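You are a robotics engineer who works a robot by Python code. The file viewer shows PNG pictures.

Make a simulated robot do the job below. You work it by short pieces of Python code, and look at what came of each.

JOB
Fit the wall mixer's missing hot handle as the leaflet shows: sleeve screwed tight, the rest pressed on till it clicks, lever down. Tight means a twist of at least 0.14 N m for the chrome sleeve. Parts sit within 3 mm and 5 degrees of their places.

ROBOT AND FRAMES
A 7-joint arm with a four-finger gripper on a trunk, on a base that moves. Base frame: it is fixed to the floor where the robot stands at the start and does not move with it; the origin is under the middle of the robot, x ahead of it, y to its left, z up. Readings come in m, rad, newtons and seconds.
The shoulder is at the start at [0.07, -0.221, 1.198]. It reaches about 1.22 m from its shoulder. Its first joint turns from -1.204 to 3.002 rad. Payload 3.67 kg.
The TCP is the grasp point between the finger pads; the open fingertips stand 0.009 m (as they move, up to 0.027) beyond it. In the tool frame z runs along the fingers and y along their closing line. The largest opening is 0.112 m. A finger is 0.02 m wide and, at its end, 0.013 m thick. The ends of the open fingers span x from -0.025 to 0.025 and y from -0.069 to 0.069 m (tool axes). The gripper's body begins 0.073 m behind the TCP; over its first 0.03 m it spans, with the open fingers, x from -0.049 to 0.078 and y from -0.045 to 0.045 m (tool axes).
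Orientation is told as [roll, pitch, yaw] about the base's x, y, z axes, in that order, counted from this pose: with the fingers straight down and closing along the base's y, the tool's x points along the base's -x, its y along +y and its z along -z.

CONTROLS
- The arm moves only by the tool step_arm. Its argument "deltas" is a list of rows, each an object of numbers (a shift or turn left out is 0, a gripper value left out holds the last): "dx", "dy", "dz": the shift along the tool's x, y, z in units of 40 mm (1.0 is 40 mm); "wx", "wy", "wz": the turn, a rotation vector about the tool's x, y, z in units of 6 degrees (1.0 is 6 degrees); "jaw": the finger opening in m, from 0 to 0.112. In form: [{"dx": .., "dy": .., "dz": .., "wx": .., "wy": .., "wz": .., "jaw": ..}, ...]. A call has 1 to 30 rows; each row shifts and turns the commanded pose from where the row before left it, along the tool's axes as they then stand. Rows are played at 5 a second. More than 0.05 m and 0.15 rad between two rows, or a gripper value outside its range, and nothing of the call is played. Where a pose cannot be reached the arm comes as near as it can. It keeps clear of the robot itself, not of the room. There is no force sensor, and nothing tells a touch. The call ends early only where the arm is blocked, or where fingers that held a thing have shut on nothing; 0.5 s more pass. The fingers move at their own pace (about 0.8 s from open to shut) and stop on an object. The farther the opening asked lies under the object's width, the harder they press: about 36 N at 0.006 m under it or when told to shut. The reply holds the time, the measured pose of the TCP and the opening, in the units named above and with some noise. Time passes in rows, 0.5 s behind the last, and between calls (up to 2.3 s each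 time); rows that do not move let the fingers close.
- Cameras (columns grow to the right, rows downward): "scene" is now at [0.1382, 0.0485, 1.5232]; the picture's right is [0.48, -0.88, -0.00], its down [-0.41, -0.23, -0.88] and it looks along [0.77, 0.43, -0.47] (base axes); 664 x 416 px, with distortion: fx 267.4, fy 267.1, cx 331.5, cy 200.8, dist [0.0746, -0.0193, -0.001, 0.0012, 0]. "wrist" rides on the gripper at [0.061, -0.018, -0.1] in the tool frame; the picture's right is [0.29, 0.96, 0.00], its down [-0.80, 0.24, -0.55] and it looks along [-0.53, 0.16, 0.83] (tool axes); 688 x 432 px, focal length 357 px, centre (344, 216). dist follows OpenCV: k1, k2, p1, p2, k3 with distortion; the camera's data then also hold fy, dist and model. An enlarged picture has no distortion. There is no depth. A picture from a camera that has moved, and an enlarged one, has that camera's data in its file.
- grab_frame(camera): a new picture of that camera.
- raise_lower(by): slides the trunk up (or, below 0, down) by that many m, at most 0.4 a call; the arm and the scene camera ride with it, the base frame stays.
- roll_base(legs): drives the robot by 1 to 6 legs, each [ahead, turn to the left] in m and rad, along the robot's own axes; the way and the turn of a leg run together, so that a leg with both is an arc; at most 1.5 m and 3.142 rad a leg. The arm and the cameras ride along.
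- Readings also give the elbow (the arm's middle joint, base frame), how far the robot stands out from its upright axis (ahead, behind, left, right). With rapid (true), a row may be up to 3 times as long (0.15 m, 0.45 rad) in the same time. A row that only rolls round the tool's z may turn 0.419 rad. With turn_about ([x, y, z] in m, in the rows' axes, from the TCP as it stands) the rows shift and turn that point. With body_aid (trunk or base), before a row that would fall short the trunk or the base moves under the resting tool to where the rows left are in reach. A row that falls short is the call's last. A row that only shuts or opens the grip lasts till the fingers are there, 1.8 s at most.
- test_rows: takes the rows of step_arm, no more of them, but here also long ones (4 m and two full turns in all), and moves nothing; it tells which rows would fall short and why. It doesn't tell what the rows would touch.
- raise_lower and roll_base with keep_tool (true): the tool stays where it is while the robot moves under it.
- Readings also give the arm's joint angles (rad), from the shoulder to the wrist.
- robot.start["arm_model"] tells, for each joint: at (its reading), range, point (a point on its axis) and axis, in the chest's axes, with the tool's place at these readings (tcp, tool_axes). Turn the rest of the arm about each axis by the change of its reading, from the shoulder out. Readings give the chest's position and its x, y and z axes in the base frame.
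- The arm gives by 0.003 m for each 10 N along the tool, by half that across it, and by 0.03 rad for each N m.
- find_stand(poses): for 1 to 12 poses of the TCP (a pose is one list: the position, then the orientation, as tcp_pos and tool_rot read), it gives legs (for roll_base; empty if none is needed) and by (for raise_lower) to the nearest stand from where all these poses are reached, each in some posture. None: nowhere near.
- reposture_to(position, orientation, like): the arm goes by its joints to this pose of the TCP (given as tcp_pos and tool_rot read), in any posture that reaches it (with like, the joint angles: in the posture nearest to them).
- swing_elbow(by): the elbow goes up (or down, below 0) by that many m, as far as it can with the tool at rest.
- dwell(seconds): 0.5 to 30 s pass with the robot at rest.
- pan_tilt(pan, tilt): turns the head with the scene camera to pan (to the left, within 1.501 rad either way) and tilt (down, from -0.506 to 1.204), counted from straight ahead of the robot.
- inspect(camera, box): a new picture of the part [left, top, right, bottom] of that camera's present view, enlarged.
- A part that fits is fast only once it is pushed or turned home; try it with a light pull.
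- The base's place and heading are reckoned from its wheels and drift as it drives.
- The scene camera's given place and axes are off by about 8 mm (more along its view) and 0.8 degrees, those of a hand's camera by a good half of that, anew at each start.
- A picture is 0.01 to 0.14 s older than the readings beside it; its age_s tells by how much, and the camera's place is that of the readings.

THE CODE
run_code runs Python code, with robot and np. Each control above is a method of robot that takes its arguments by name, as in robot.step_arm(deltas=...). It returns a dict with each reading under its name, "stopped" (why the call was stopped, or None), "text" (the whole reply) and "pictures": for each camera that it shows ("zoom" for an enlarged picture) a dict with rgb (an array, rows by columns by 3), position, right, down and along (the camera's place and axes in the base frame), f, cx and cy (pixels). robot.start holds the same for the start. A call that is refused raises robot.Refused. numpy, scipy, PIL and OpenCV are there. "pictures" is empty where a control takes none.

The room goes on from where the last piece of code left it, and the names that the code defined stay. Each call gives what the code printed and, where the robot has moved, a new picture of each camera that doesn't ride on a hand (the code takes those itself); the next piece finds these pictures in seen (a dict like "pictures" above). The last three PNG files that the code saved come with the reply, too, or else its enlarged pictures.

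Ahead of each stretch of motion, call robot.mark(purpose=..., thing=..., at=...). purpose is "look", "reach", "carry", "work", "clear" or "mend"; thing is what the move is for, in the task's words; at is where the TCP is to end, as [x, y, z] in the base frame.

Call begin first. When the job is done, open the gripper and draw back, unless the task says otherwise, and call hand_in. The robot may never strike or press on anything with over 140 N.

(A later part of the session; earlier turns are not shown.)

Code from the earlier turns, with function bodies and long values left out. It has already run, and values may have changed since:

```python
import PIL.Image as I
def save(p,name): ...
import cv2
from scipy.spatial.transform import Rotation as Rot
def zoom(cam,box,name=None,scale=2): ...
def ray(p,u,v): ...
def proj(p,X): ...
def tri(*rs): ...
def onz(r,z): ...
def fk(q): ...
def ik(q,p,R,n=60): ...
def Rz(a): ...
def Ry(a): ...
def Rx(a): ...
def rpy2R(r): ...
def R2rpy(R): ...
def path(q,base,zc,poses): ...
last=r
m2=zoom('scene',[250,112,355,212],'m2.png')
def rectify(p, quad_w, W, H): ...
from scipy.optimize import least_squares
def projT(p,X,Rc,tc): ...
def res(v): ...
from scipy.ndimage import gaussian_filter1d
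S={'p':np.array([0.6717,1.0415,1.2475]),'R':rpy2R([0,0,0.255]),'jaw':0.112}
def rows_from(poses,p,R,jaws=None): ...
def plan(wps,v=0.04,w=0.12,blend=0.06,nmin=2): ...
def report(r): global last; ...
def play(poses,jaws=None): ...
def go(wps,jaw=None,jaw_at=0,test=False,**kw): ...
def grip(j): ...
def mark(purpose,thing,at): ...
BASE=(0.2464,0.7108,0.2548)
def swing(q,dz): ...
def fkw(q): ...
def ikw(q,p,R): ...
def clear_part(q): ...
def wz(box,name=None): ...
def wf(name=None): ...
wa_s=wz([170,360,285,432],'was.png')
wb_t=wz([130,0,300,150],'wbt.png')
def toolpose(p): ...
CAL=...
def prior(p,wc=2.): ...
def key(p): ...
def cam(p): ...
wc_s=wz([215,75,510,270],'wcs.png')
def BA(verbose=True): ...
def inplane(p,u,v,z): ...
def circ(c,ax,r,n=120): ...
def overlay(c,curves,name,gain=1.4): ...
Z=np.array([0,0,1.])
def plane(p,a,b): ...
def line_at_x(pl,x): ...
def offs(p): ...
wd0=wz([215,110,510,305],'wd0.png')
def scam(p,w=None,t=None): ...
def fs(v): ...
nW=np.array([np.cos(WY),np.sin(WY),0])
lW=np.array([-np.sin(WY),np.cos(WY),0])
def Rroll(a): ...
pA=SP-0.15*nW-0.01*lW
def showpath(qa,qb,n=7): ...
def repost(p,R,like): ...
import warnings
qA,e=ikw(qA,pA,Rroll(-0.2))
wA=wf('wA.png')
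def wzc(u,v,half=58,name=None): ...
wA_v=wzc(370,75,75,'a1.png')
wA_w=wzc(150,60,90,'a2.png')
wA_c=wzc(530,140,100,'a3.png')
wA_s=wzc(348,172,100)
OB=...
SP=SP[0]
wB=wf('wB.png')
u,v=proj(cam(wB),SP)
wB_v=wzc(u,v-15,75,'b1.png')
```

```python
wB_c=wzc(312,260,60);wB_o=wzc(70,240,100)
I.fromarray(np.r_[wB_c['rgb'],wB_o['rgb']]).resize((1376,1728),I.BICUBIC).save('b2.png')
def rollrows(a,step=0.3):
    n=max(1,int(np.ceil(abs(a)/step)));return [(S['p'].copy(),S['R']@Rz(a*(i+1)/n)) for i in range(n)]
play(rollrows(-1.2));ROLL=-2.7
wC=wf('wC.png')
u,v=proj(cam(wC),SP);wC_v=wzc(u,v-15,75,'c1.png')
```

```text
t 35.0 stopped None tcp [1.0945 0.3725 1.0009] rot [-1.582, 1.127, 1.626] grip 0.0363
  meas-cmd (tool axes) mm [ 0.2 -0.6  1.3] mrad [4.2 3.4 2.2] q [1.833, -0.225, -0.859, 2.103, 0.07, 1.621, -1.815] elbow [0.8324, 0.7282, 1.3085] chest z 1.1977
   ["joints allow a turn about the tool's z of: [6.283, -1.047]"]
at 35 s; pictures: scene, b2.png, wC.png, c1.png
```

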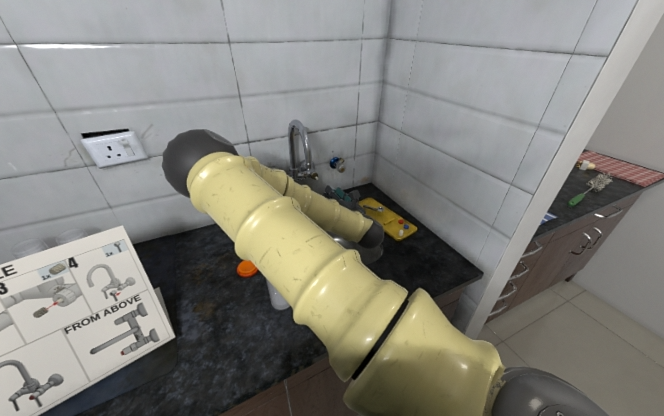

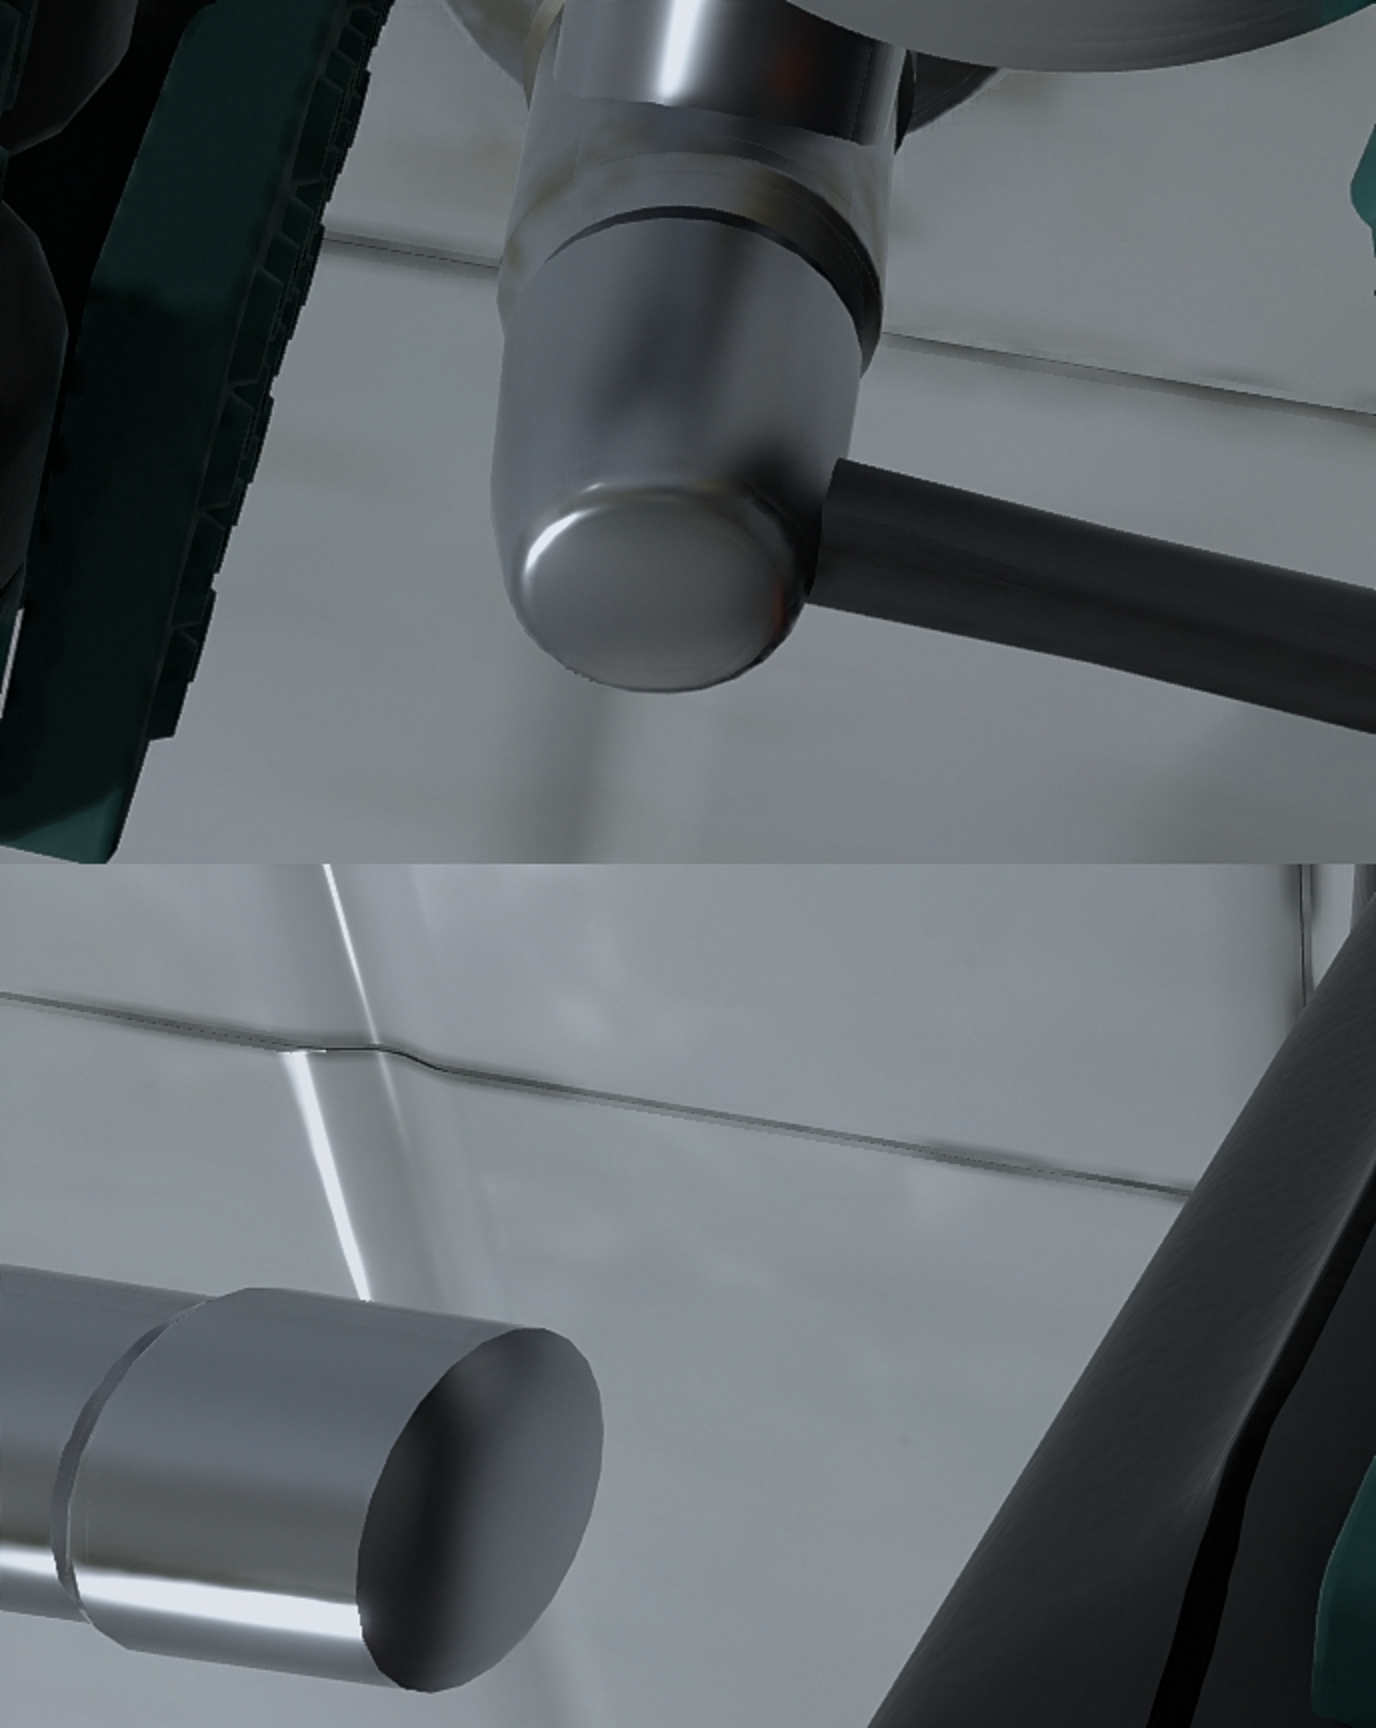

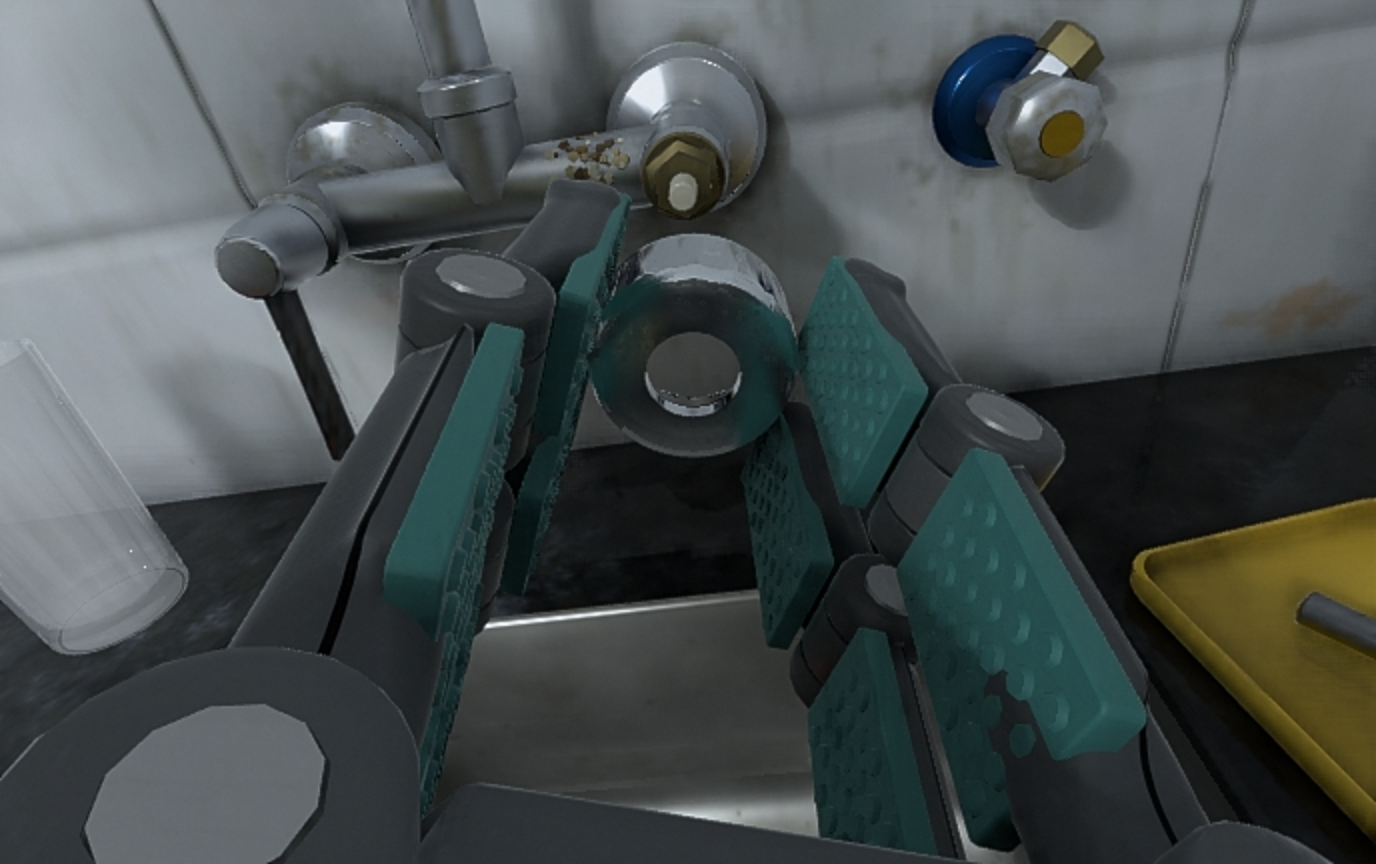

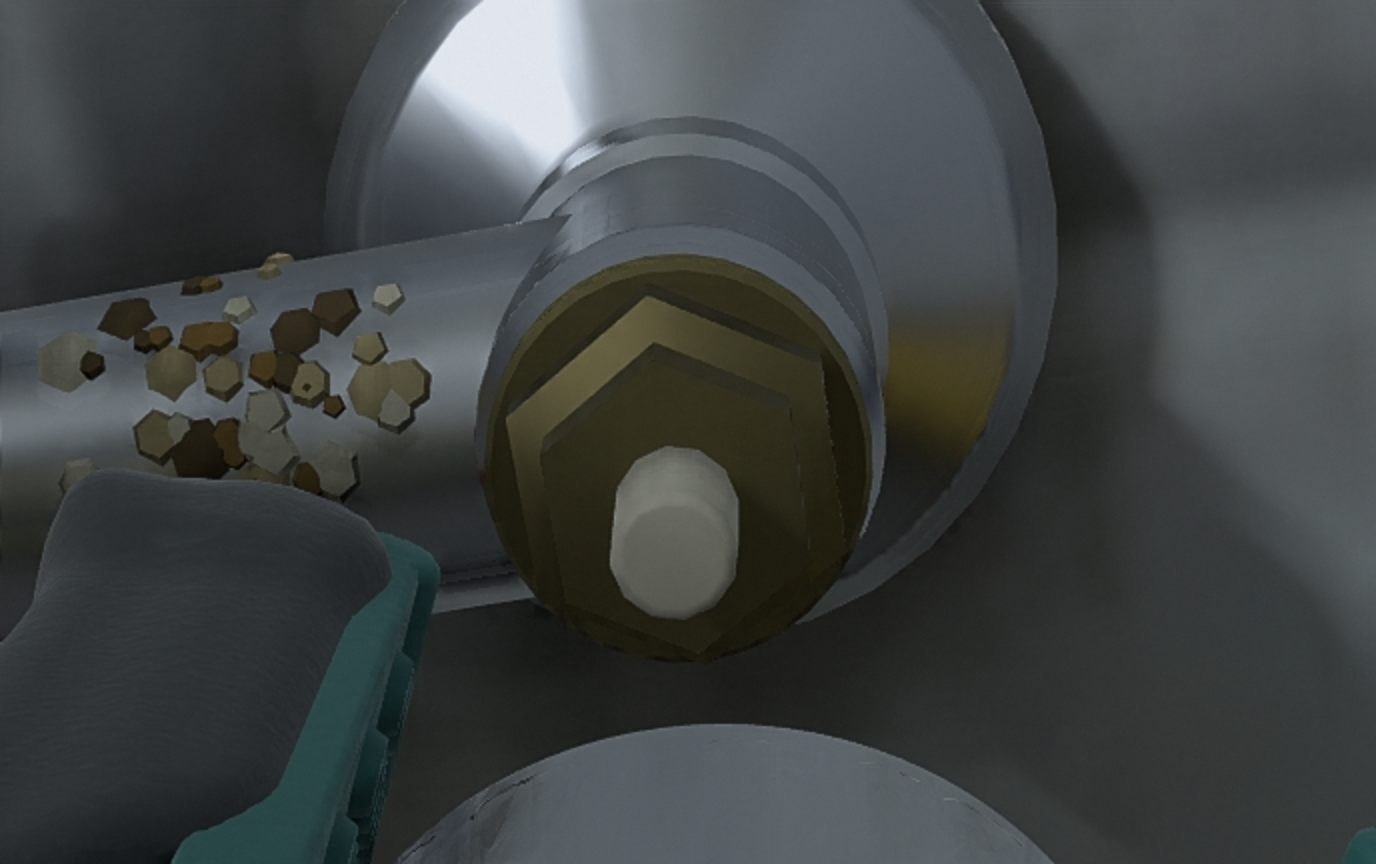

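```python
OB+=[(wB_v,'spindle',673/2,568/2),(wC_v,'spindle',673/2,557/2)]
OB+=[(wB_v,f'h{i}',u/2,v/2) for i,(u,v) in enumerate([(773,407),(815,549),(719,656),(580,626),(535,487),(630,377)])]
OB+=[(wC_v,f'h{i}',u/2,v/2) for i,(u,v) in enumerate([(806,557),(698,654),(565,603),(543,455),(655,357),(790,409)])]
OB+=[(wA_v,'speck',844/2,711/2),(wC_v,'speck',307/2,386/2)]
X=BA()
SP=X['spindle'];HX=np.mean([X[f'h{i}'] for i in range(6)],0);print('hex',HX,np.linalg.norm(X['h0']-X['h3']))
def linedist(o,d,c,a):
    n=np.cross(d,a);return abs((o-c)@n)/np.linalg.norm(n)
FL=[(wA_v,235,320),(wA_v,928,320),(wB_v,315,250),(wB_v,1046,240),(wC_v,324,235),(wC_v,1057,225)]
def axis(v):return np.array([np.cos(v[0])*np.cos(v[1]),np.sin(v[0])*np.cos(v[1]),np.sin(v[1])])
def rad_at(p,u,v,c,a):
    o,d=ray(cam(p),u/2,v/2);P=o+d*((c-o)@a)/(d@a);return np.linalg.norm(P-c)
s_=least_squares(lambda v:[1000*(rad_at(p,u,w,HX+axis(v)*0.088,axis(v))-v[2]) for p,u,w in FL],[0.06,0,0.035]);print('axis',s_.x,s_.fun)
print('outlet',tri(ray(cam(wA),762/2,700/2),ray(cam(wB_o),480/2,(1510-864)/2)))
print('cold',tri(ray(cam(wA_c),668/2,727/2),ray(cam(wB_c),655/2,597/2),ray(cam(wC),246/2,268/2)))
print('dot',tri(ray(cam(wA_w),1201/2,287/2),ray(scam(m2),914/2,326/2)))
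a=onz(ray(cam(wC),150/2,505/2),0.841);b=onz(ray(cam(wC),1375/2,346/2),0.841);print(a,b,np.arctan2(-(a-b)[0],(a-b)[1]))
qA_=np.array(wA['rd']['joint angles'])
path(qA_,BASE,1.198,[wB['cmd'],wC['cmd']]);print(wB['rd']['joint angles'],wC['rd']['joint angles'])
wC_s=wzc(348,172,100,'cs.png')
```

```text
rms 0.6867040984491294 max 3.026985635077885 mount [ 0.0087  0.0026  0.0102 -0.0026  0.0014  0.0068] sd [0.0012 0.0015 0.001  0.0005 0.0002 0.001 ]
fingers [0.0051 0.0248 0.0439 0.0007] [[0.0559 0.0086 0.0017]
 [0.027  0.025  0.0018]]
blue [0.996  0.1075 0.8549] [0.0006 0.0005 0.0012]
drain [1.0702 0.4255 0.6372] [0.001  0.0008 0.0019]
h0 [1.242  0.3759 0.9959] [0.0015 0.0003 0.0004]
h1 [1.2404 0.3847 0.9906] [0.0015 0.0003 0.0004]
h2 [1.2392 0.3935 0.9959] [0.0015 0.0004 0.0004]
h3 [1.2396 0.3935 1.0062] [0.0015 0.0004 0.0003]
h4 [1.2405 0.3845 1.0114] [0.0016 0.0003 0.0003]
h5 [1.2417 0.3758 1.0062] [0.0016 0.0003 0.0003]
hub [1.113  0.1502 0.8727] [0.0009 0.0004 0.0011]
ins [0.9742 0.1464 0.8622] [0.0006 0.0004 0.0011]
rib [1.0499 0.1727 0.8522] [0.0007 0.0004 0.0011]
sleeve [1.021  0.1545 0.8629] [0.0006 0.0004 0.0011]
speck [1.2646 0.4146 1.0084] [0.0019 0.0005 0.0004]
spindle [1.2278 0.3839 1.001 ] [0.0013 0.0003 0.0003]
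hex [1.2405 0.3847 1.001 ] 0.020554855376389878
axis [0.0621 0.0018 0.0345] [ 0.1114 -0.0402 -0.0299  0.0541  0.0304 -0.1259]
outlet (array([1.1194, 0.4507, 1.1154]), [0.0002058928579246725, 0.0002058928579246215])
cold (array([1.2173, 0.5306, 1.0012]), [0.00027451463527127385, 0.00048212903678021226, 0.0002997128388851493])
dot (array([1.3461, 0.2674, 1.0447]), [0.000796889199764795, 0.0007968891997646322])
[1.3157 0.7501 0.841 ] [1.3578 0.0568 0.841 ] 0.060573706171697037
[ 2.04  0.   -0.63  2.1  -0.11  1.61 -0.95] err 0.000 elbow [0.84 0.61 1.41]
[ 1.75 -0.29 -0.95  2.1   0.13  1.6  -1.7 ] err 0.000 elbow [0.83 0.76 1.27]
[2.04, -0.002, -0.632, 2.103, -0.106, 1.609, -0.939] [1.833, -0.225, -0.859, 2.103, 0.07, 1.621, -1.815]
at 35 s; pictures: cs.png
```

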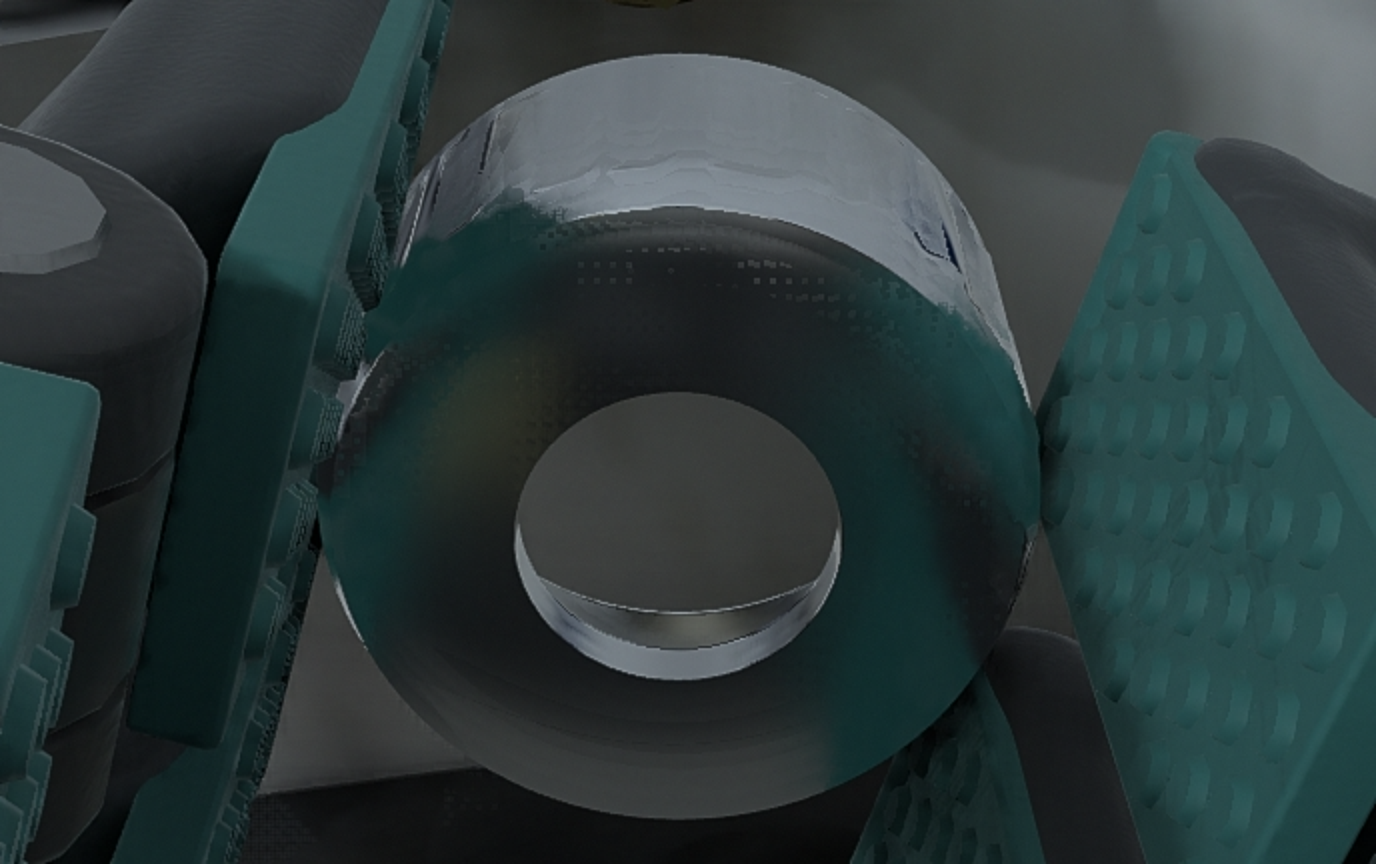

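```python
WY=0.062;nW=np.array([np.cos(WY),np.sin(WY),0]);lW=np.array([-np.sin(WY),np.cos(WY),0])
def tcam(p):
    Rc=CAL['R'];return {'position':CAL['t'],'right':Rc[:,0],'down':Rc[:,1],'along':Rc[:,2],'f':p['f'],'cx':p['cx'],'cy':p['cy'],'rgb':p['rgb']}
from scipy.ndimage import map_coordinates
def snap(c,C,rng=4,thr=4):
    g=cv2.GaussianBlur(c['rgb'].astype(np.float32),(0,0),0.8);uv=np.array([proj(c,P) for P in C])
    t=np.roll(uv,-1,0)-np.roll(uv,1,0);n=np.c_[t[:,1],-t[:,0]];n/=np.linalg.norm(n,axis=1)[:,None]
    ss=np.arange(-rng,rng+.01,0.25);out=[]
    for a,b in zip(uv,n):
        q=a+np.outer(ss,b)-0.5
        pr=np.stack([map_coordinates(g[...,k],[q[:,1],q[:,0]],order=1,mode='nearest') for k in range(3)],1)
        d=gaussian_filter1d(np.linalg.norm(np.gradient(pr,0.25,axis=0),axis=1),2);i=d.argmax()
        if d[i]>thr and 1<i<len(ss)-2:out.append(a+ss[i]*b)
    return np.array(out).reshape(-1,2)
def radii(c,uv,C,a):
    d=c['along']+np.outer((uv[:,0]-c['cx'])/c['f'],c['right'])+np.outer((uv[:,1]-c['cy'])/c['f'],c['down'])
    P=c['position']+d*((C-c['position'])@a/(d@a))[:,None];return np.linalg.norm(P-C,axis=1)
def fitcirc(c,C,a,r,free='r',rng=5,thr=4):
    C=np.array(C,float);a=np.array(a,float);b1=np.cross(a,[0.3,0.9,0.1]);b1/=np.linalg.norm(b1);b2=np.cross(a,b1)
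    for it in range(3):
        uv=snap(c,circ(C,a,r),rng if it<2 else 2.5,thr)
        def un(v):return (C+v[0]*b1+v[1]*b2+(v[2]*a if free=='z' else 0)),(r+v[2] if free=='r' else r)
        s=least_squares(lambda v:1000*(radii(c,uv,un(v)[0],a)-un(v)[1]),np.zeros(3),loss='cauchy',f_scale=0.06,x_scale=0.001)
        C,r=un(s.x)
    return C,r,len(uv),float(np.median(np.abs(s.fun)))
for p in(wb_t,wc_s,wd0):print(fitcirc(cam(p),X['sleeve'],Z,0.0085),fitcirc(cam(p),X['sleeve'],Z,0.0179))
for p in(wA_s,wC_s):print(fitcirc(tcam(p),[0,0,0.017],Z,0.00845,'z',8),fitcirc(tcam(p),[0,0,0.017],Z,0.01785,'z',8))
# thread ring depth
for d in(0.008,0.010,0.012):
    print(d,[np.round(1000*np.r_[(f[0]-HX)@lW,f[0][2]-HX[2],f[1]],2) for f in[fitcirc(cam(p),HX+d*nW,nW,0.0145,rng=3) for p in(wA_v,wB_v,wC_v)]])
cs=[circ(HX+0.009*nW,nW,0.0145),circ(HX+0.013*nW,nW,0.0145),circ(SP,nW,0.0045,30)]
overlay(cam(wC_v),cs,'o.png');overlay(cam(wa_s),cs,'o2.png',2)
overlay(tcam(wC_s),[circ([0,0,0.017],Z,0.00845),circ([0,0,0.017],Z,0.01785),circ([0,0,0.036],Z,0.019),circ([0,0,0.0365],Z,0.016)],'o3.png')
q=np.array(last['joint angles'])
path(q,BASE,1.198,[(SP-0.012*nW,Rroll(a)) for a in(-2.7,-1.5,0,1,2,3,3.8)])
```

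```text
(array([1.0213, 0.1545, 0.8629]), np.float64(0.008407522743395256), 118, 0.0026739519623361283) (array([1.0211, 0.1546, 0.8629]), np.float64(0.018032626938102102), 120, 0.04687762095488372)
(array([1.0211, 0.1547, 0.8629]), np.float64(0.008412005669579664), 120, 0.0015008163432722599) (array([1.021 , 0.1546, 0.8629]), np.float64(0.018009704949621133), 117, 0.05544294594223356)
(array([1.0213, 0.1545, 0.8629]), np.float64(0.008401207485782505), 120, 0.0007730948209513575) (array([1.0211, 0.1544, 0.8629]), np.float64(0.017888502020573998), 110, 0.04344807884677608)
(array([0.0002, 0.    , 0.0174]), 0.00845, 111, 0.01628041959792978) (array([ 0.0003, -0.    ,  0.0177]), 0.01785, 82, 0.03181381572058689)
(array([0.0001, 0.    , 0.0176]), 0.00845, 120, 0.0007024836934715548) (array([ 0.0003, -0.    ,  0.0176]), 0.01785, 87, 0.017876508905084743)
0.008 [array([-0.18, -0.19, 14.29]), array([-0.37,  0.07, 14.19]), array([-0.1 ,  0.36, 14.06])]
0.01 [array([-0.37, -0.41, 14.49]), array([-0.55,  0.17, 14.47]), array([-0.07,  0.38, 14.45])]
0.012 [array([-0.11, -0.07, 14.62]), array([-0.3 ,  0.16, 14.61]), array([-0.03,  0.1 , 14.69])]
[ 1.82 -0.2  -0.87  1.82  0.06  1.37 -1.83] err 0.000 elbow [0.84 0.71 1.3 ]
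[ 2.07  0.11 -0.51  1.82 -0.15  1.35 -1.07] err 0.000 elbow [0.84 0.56 1.42]
[ 2.24  0.62 -0.11  1.82 -0.39  1.19 -0.14] err 0.000 elbow [0.79 0.31 1.43]
[ 2.22  0.94  0.19  1.82 -0.48  1.04  0.5 ] err 0.000 elbow [0.73 0.18 1.36]
[ 2.07  1.15  0.51  1.82 -0.51  0.92  1.25] err 0.000 elbow [0.7  0.12 1.28]
[ 1.89  1.24  0.77  1.82 -0.51  0.87  2.12] err 0.000 elbow [0.68 0.09 1.23]
[ 1.76  1.28  0.94  1.82 -0.51  0.84  2.85] err 0.000 elbow [0.67 0.09 1.21]
at 35 s; pictures: o.png, o2.png, o3.png
```

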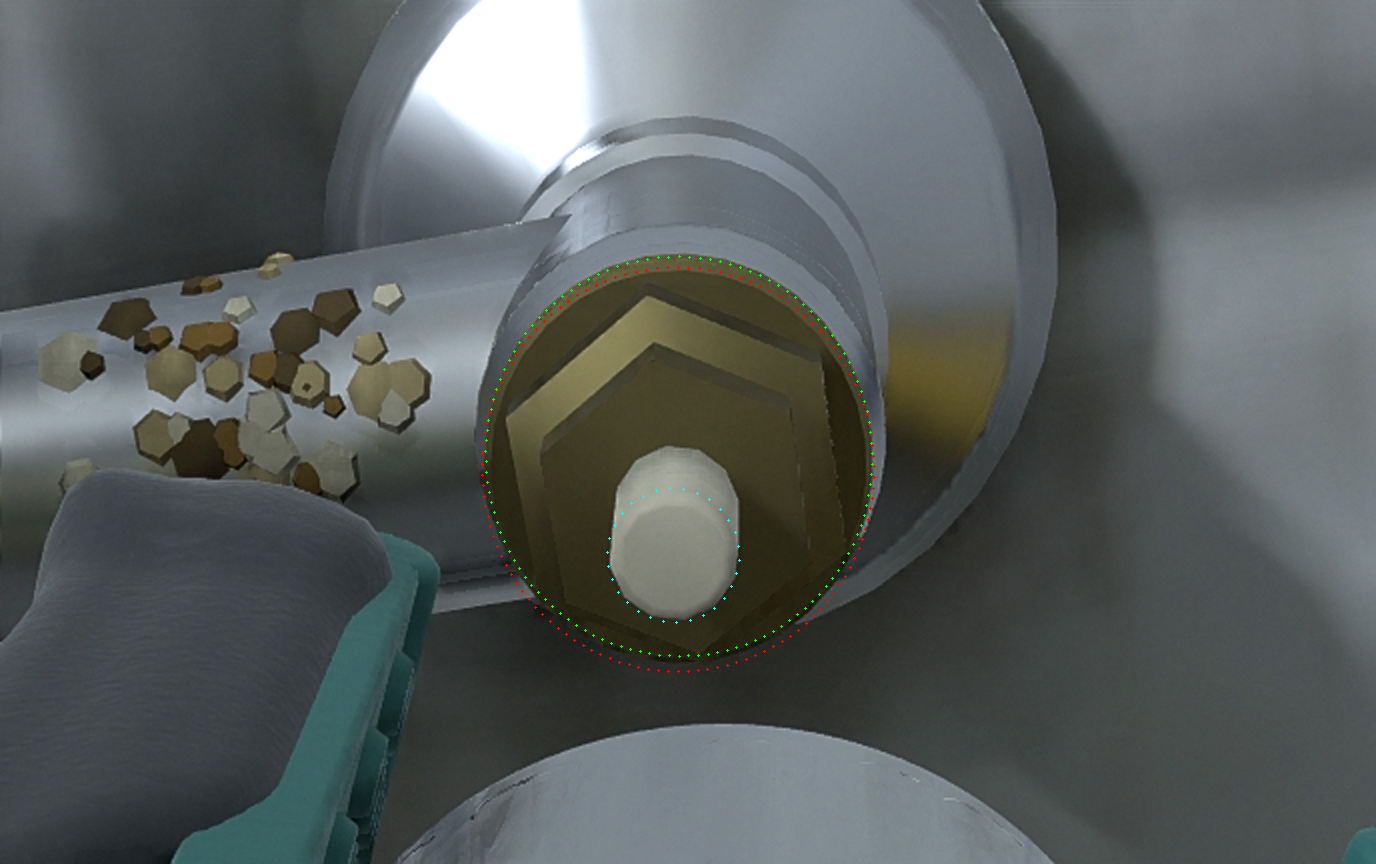

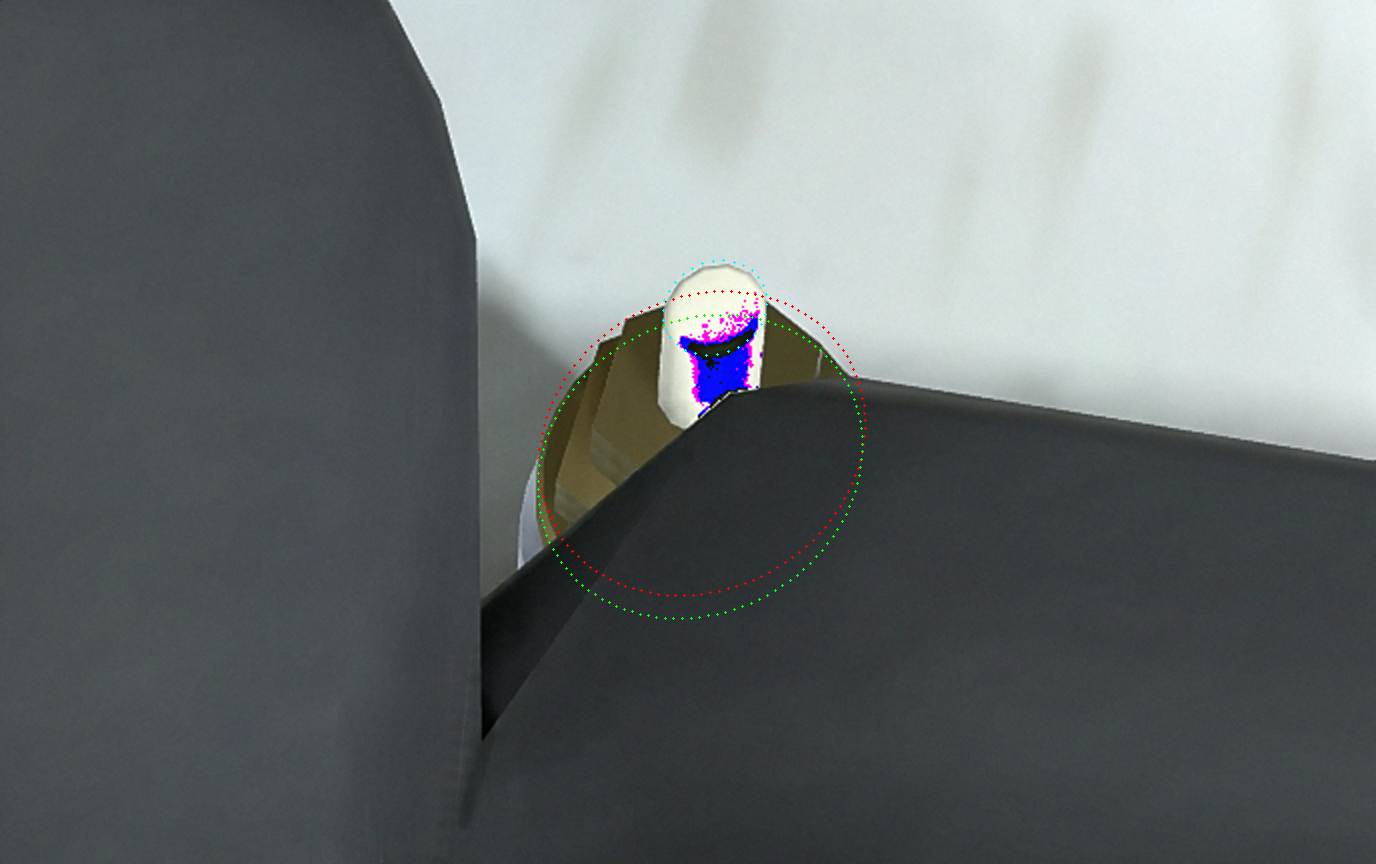

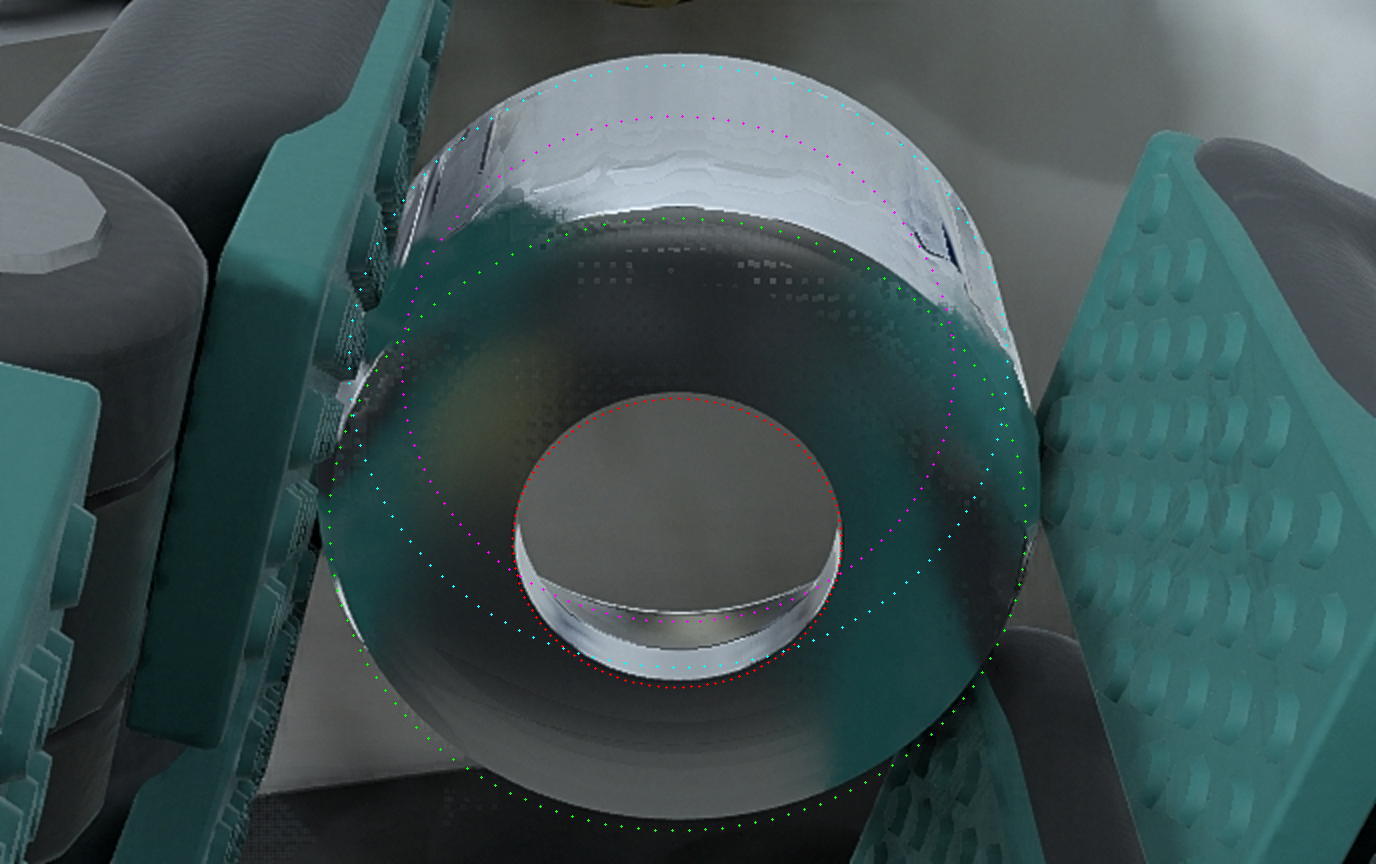

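```python
for p in(wA,wB,wC):
    dp,dR=offs(p);print(np.round(dp*1000,2),np.round(Rot.from_matrix(dR).as_rotvec()*1000,1))
DP=np.mean([offs(p)[0] for p in(wA,wB,wC)],0)
DR=Rot.from_rotvec(np.mean([Rot.from_matrix(offs(p)[1]).as_rotvec() for p in(wA,wB,wC)],0)*[0,1,1]).as_matrix()
ADJ=np.zeros(3)
def VP(s,a):return (SP+s*nW-DP+ADJ,DR.T@Rroll(a))
def where(p):
    out=[]
    for a in (np.array(p['rd']['tcp_pos']),toolpose(p)[0]):
        d=a-SP;out.append(np.round(1000*np.array([d@nW,d@lW,d[2]]),1))
    R=prior(p)[1];print('s,left,up mm',out,'cmd s %.1f'%(1000*(p['cmd'][0]+DP-SP)@nW),'rot err',np.round(1000*Rot.from_matrix(p['cmd'][1].T@R).as_rotvec(),1))
mark('carry','chrome sleeve',VP(-0.014,0)[0])
ROLL=-3.3
go([VP(-0.075,-3.15),VP(-0.024,ROLL)],v=0.02,w=0.12)
wD=wzc(348,160,130,'wD.png');where(wD)
sc=zoom('scene',[285,150,365,205],'sc.png')
```

```text
[-0.1  -0.09  0.32] [ 2.5  2.2 -4. ]
[ 0.42  0.29 -0.32] [ 4.9 -0.5 -2. ]
[ 0.57 -0.17 -0.16] [ 2.2 -4.4  1.7]
t 37.3 stopped None tcp [1.2036 0.3821 1.0016] rot [1.562, 1.416, -1.516] grip 0.0363
  meas-cmd (tool axes) mm [0.5 0.3 0. ] mrad [ 0.1 -0.4  3.6] q [1.801, -0.222, -0.897, 1.857, 0.072, 1.391, -2.391] elbow [0.8365, 0.7251, 1.29] chest z 1.1976
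   ["joints allow a turn about the tool's z of: [6.283, -1.047]"]
s,left,up mm [array([-24.3,  -0.2,   0.6]), array([-24.6,   0. ,   0.3])] cmd s -24.0 rot err [0.  0.2 3.5]
at 37 s; pictures: scene, wD.png, sc.png
```

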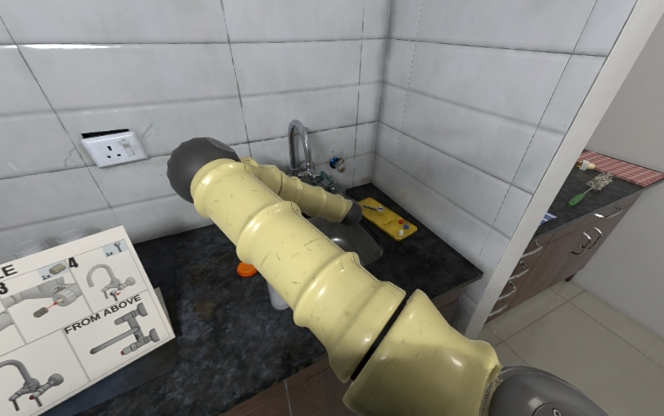

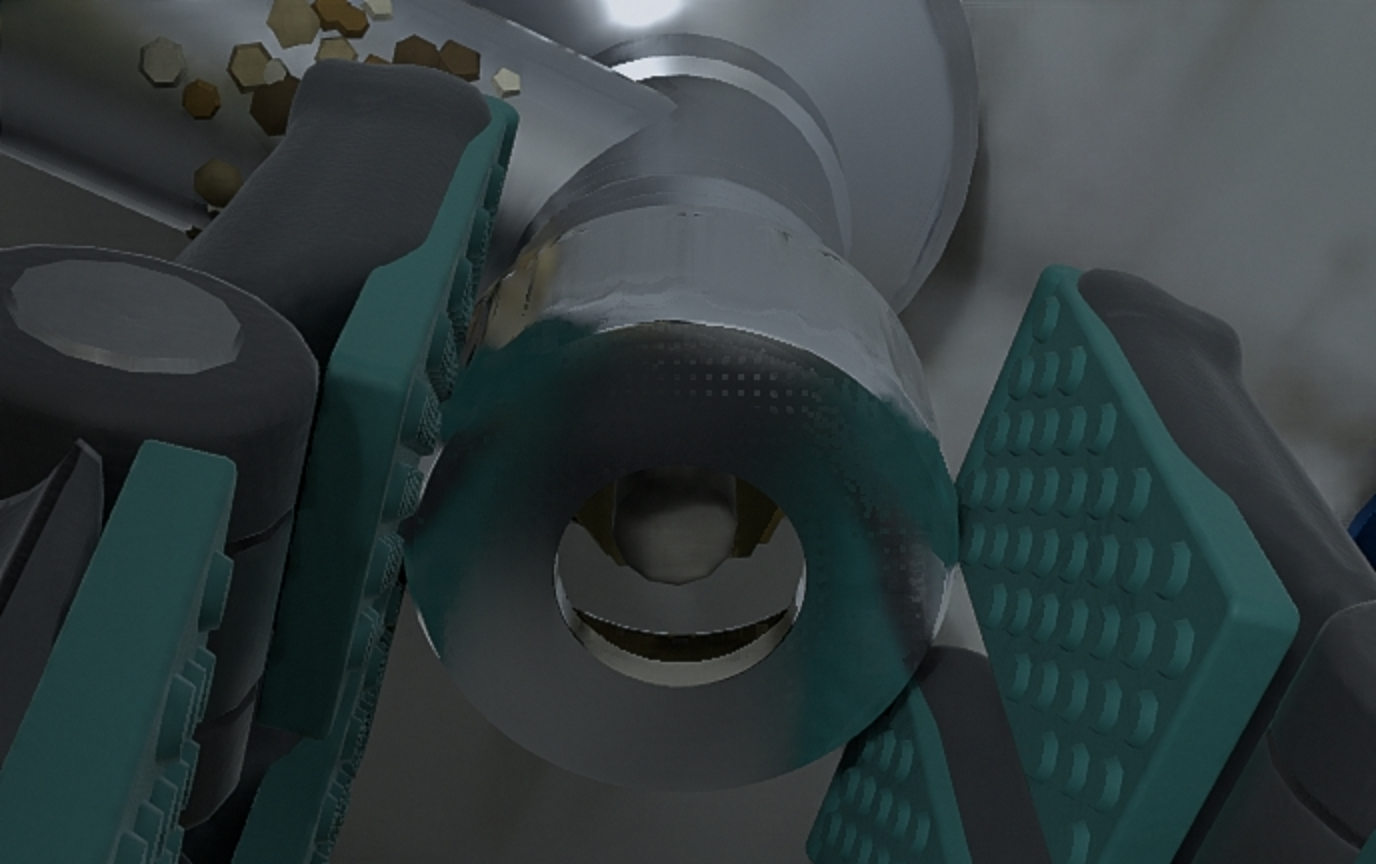

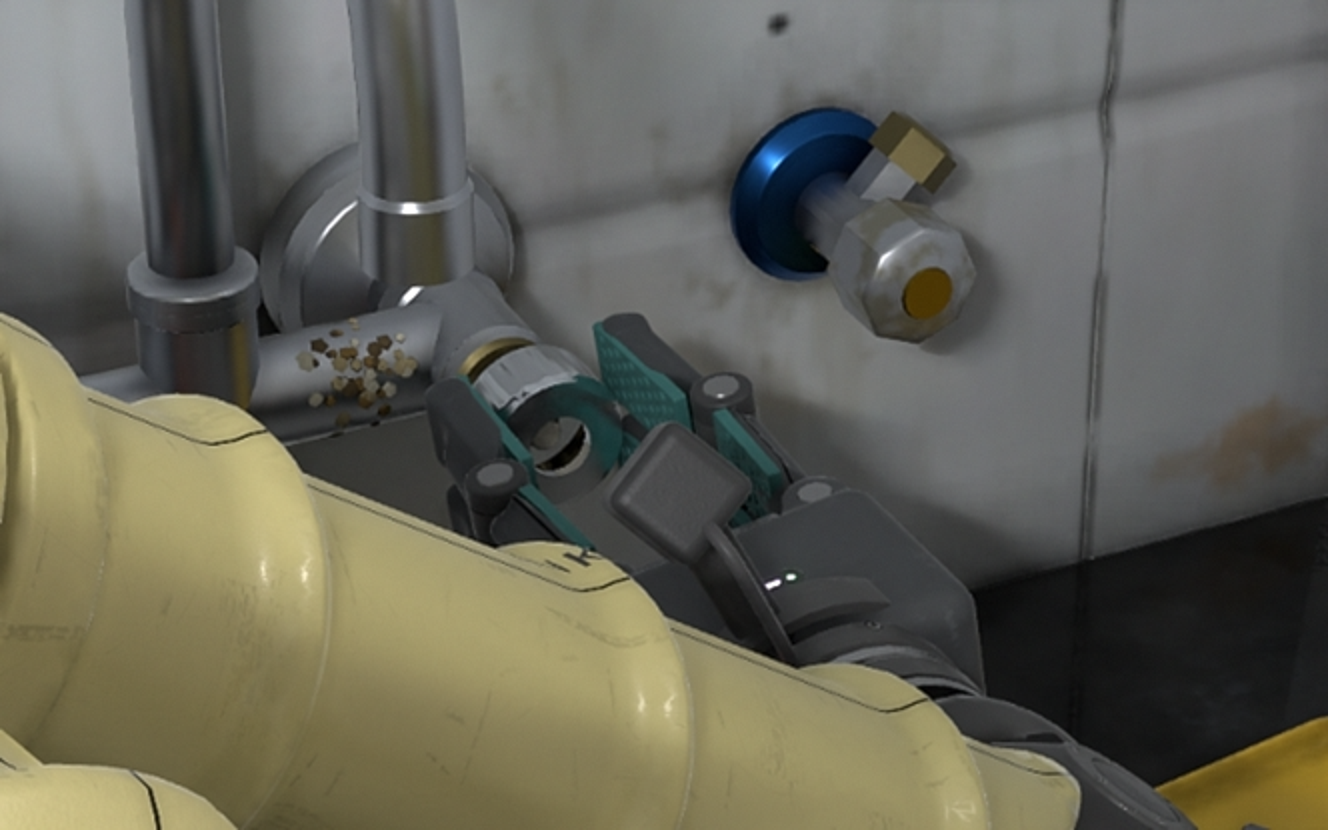

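```python
def onx(r,x=0.):
    o,d=r;return o+d*(x-o[0])/d[0]
print(onx(ray(tcam(wD),675/2,529/2)))
mark('work','chrome sleeve',VP(-0.011,0)[0])
go([VP(-0.0115,ROLL)],v=0.004)
wE=wzc(348,160,130,'wE.png');where(wE)
sc=zoom('scene',[292,158,342,190],'sc.png')
print(fitcirc(tcam(wE),[0,0,0.0176],Z,0.00845,'z',8))
```

```text
[ 0.     -0.0004  0.0248]
t 38.8 stopped None tcp [1.2166 0.3824 1.0014] rot [1.552, 1.417, -1.526] grip 0.0363
  meas-cmd (tool axes) mm [0.2 0.8 0.5] mrad [ 0.2 -2.   4.6] q [1.796, -0.216, -0.901, 1.826, 0.07, 1.367, -2.389] elbow [0.8406, 0.7228, 1.2914] chest z 1.1975
   ["joints allow a turn about the tool's z of: [6.283, -1.047]"]
s,left,up mm [array([-11.3,  -0.8,   0.4]), array([-11.5,  -0.6,   2. ])] cmd s -11.5 rot err [ 0.8 -1.   3.8]
(array([ 0.0001, -0.    ,  0.0174]), 0.00845, 113, 0.036953373010292084)
at 39 s; pictures: scene, wE.png, sc.png
```

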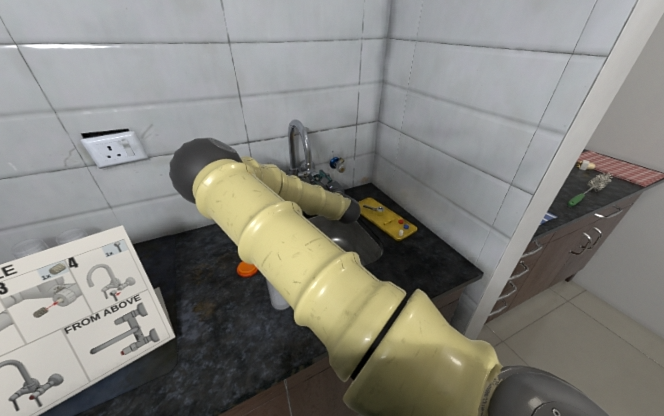

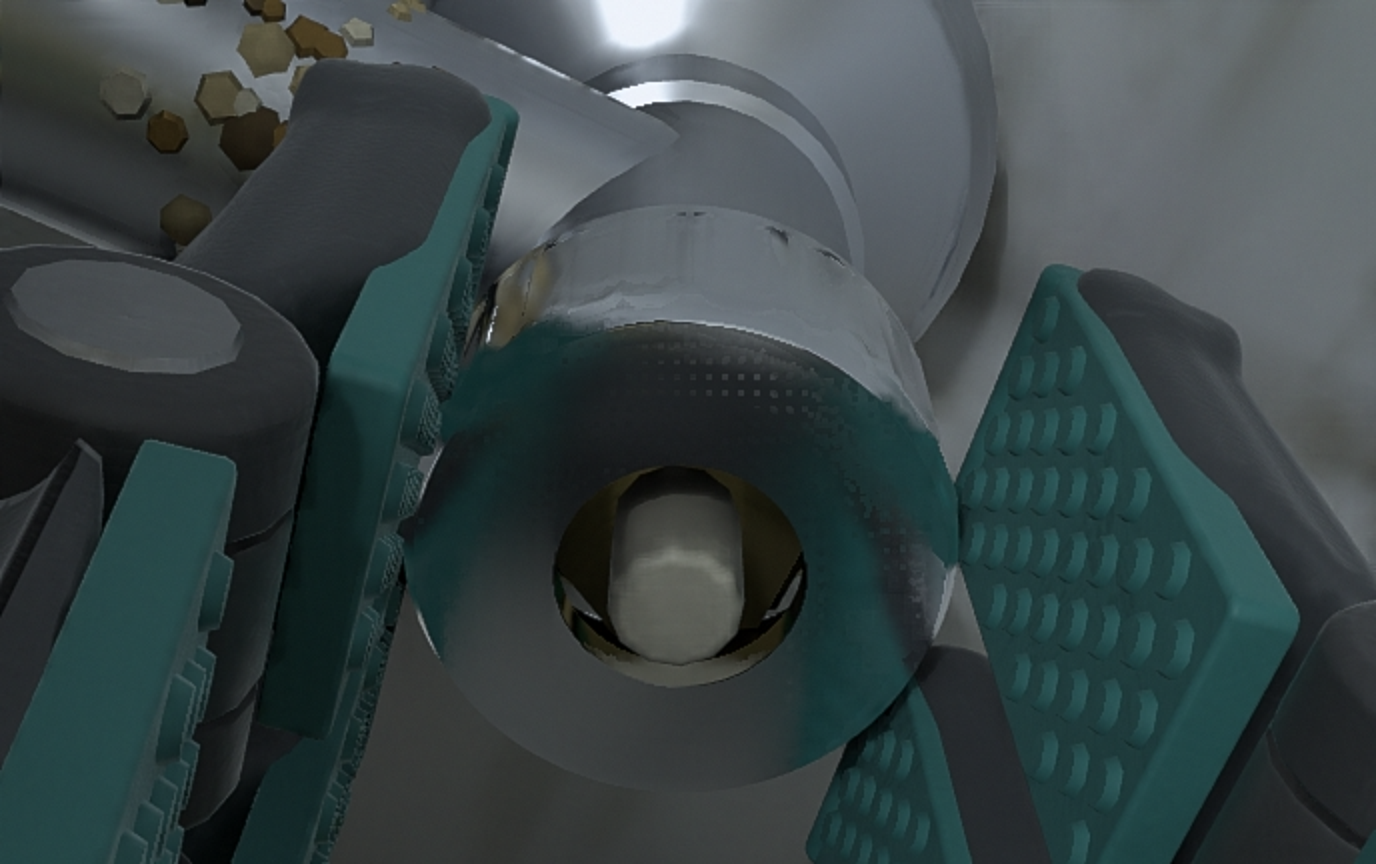

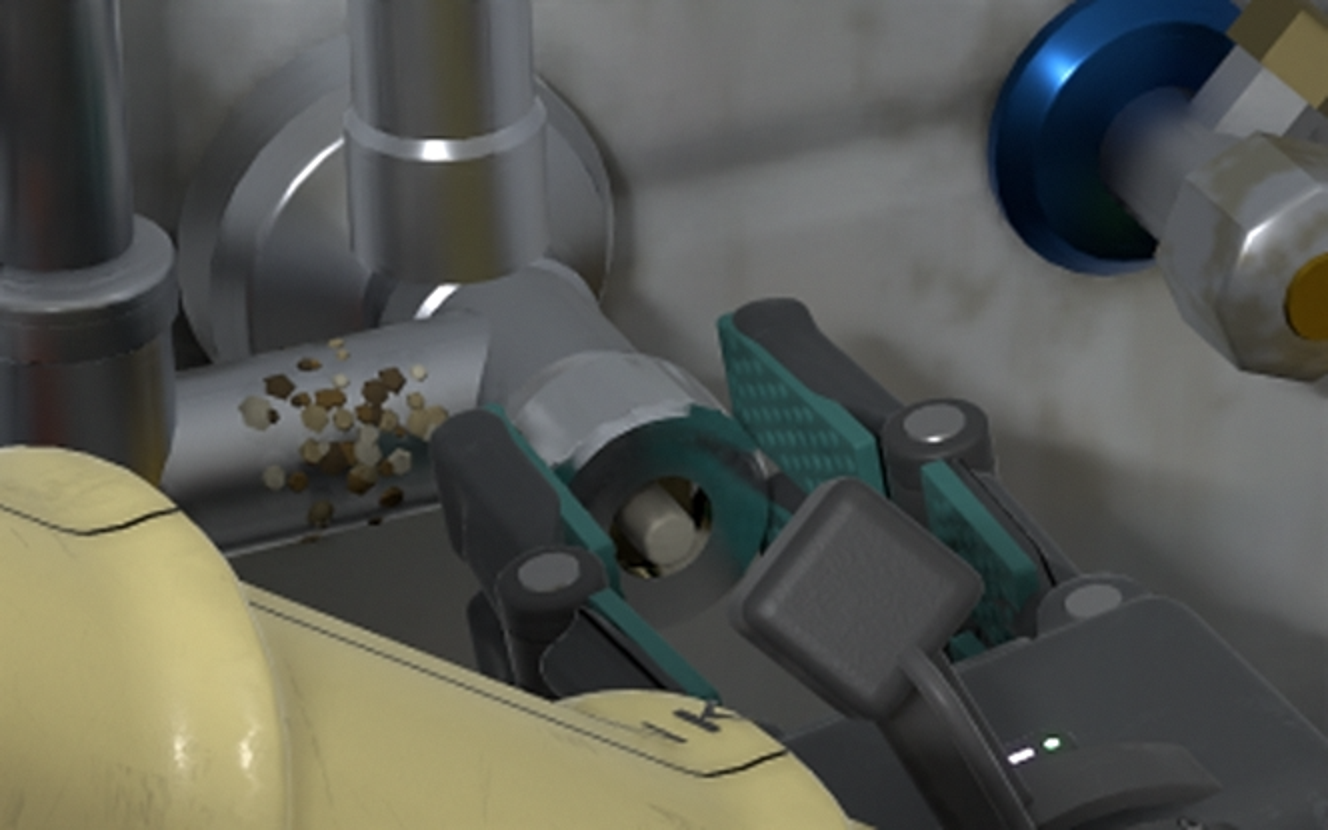

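```python
def spz(p,z0=0.013):
    # spindle tip in the tool frame, from its silhouette's far arc
    c=tcam(p);C=np.array([0,-0.0003,z0]);r=0.0043
    for it in range(3):
        uv=snap(c,circ(C,Z,r,60),7 if it==0 else 3,3);uv=uv[uv[:,1]>proj(c,C)[1]-3]
        s=least_squares(lambda v:1000*(radii(c,uv,C+[0,v[0],v[1]],Z)-r),[0,0],loss='cauchy',f_scale=0.1,x_scale=0.001);C=C+[0,s.x[0],s.x[1]]
    return np.round(C*1000,2),len(uv)
print(spz(wD,0.0248),spz(wE))
go([VP(-0.008,ROLL)],v=0.002)
wF=wzc(348,160,130,'wF.png');where(wF);print(spz(wF,0.011))
print(fitcirc(tcam(wF),[0,0,0.0176],Z,0.00845,'z',8))
```

```text
(array([ 0.  , -0.41, 24.49]), 28) (array([ 0.  , -0.27, 13.61]), 32)
t 39.4 stopped None tcp [1.218  0.3825 1.0005] rot [1.542, 1.418, -1.535] grip 0.036
  meas-cmd (tool axes) mm [-0.7  0.7 -1.6] mrad [ 1.3 -3.3  5.6] q [1.794, -0.216, -0.901, 1.822, 0.068, 1.361, -2.389] elbow [0.8406, 0.7228, 1.2914] chest z 1.1975
   ["joints allow a turn about the tool's z of: [6.283, -1.047]"]
s,left,up mm [array([-9.9, -0.7, -0.5]), array([-10.3,   0.6,  -0.5])] cmd s -8.0 rot err [ 1.7 -3.   5.9]
(array([ 0.  , -0.06, 12.76]), 32)
(array([ 0.0002, -0.0001,  0.0173]), 0.00845, 116, 0.040272018475106044)
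at 39 s; pictures: scene, wF.png
```

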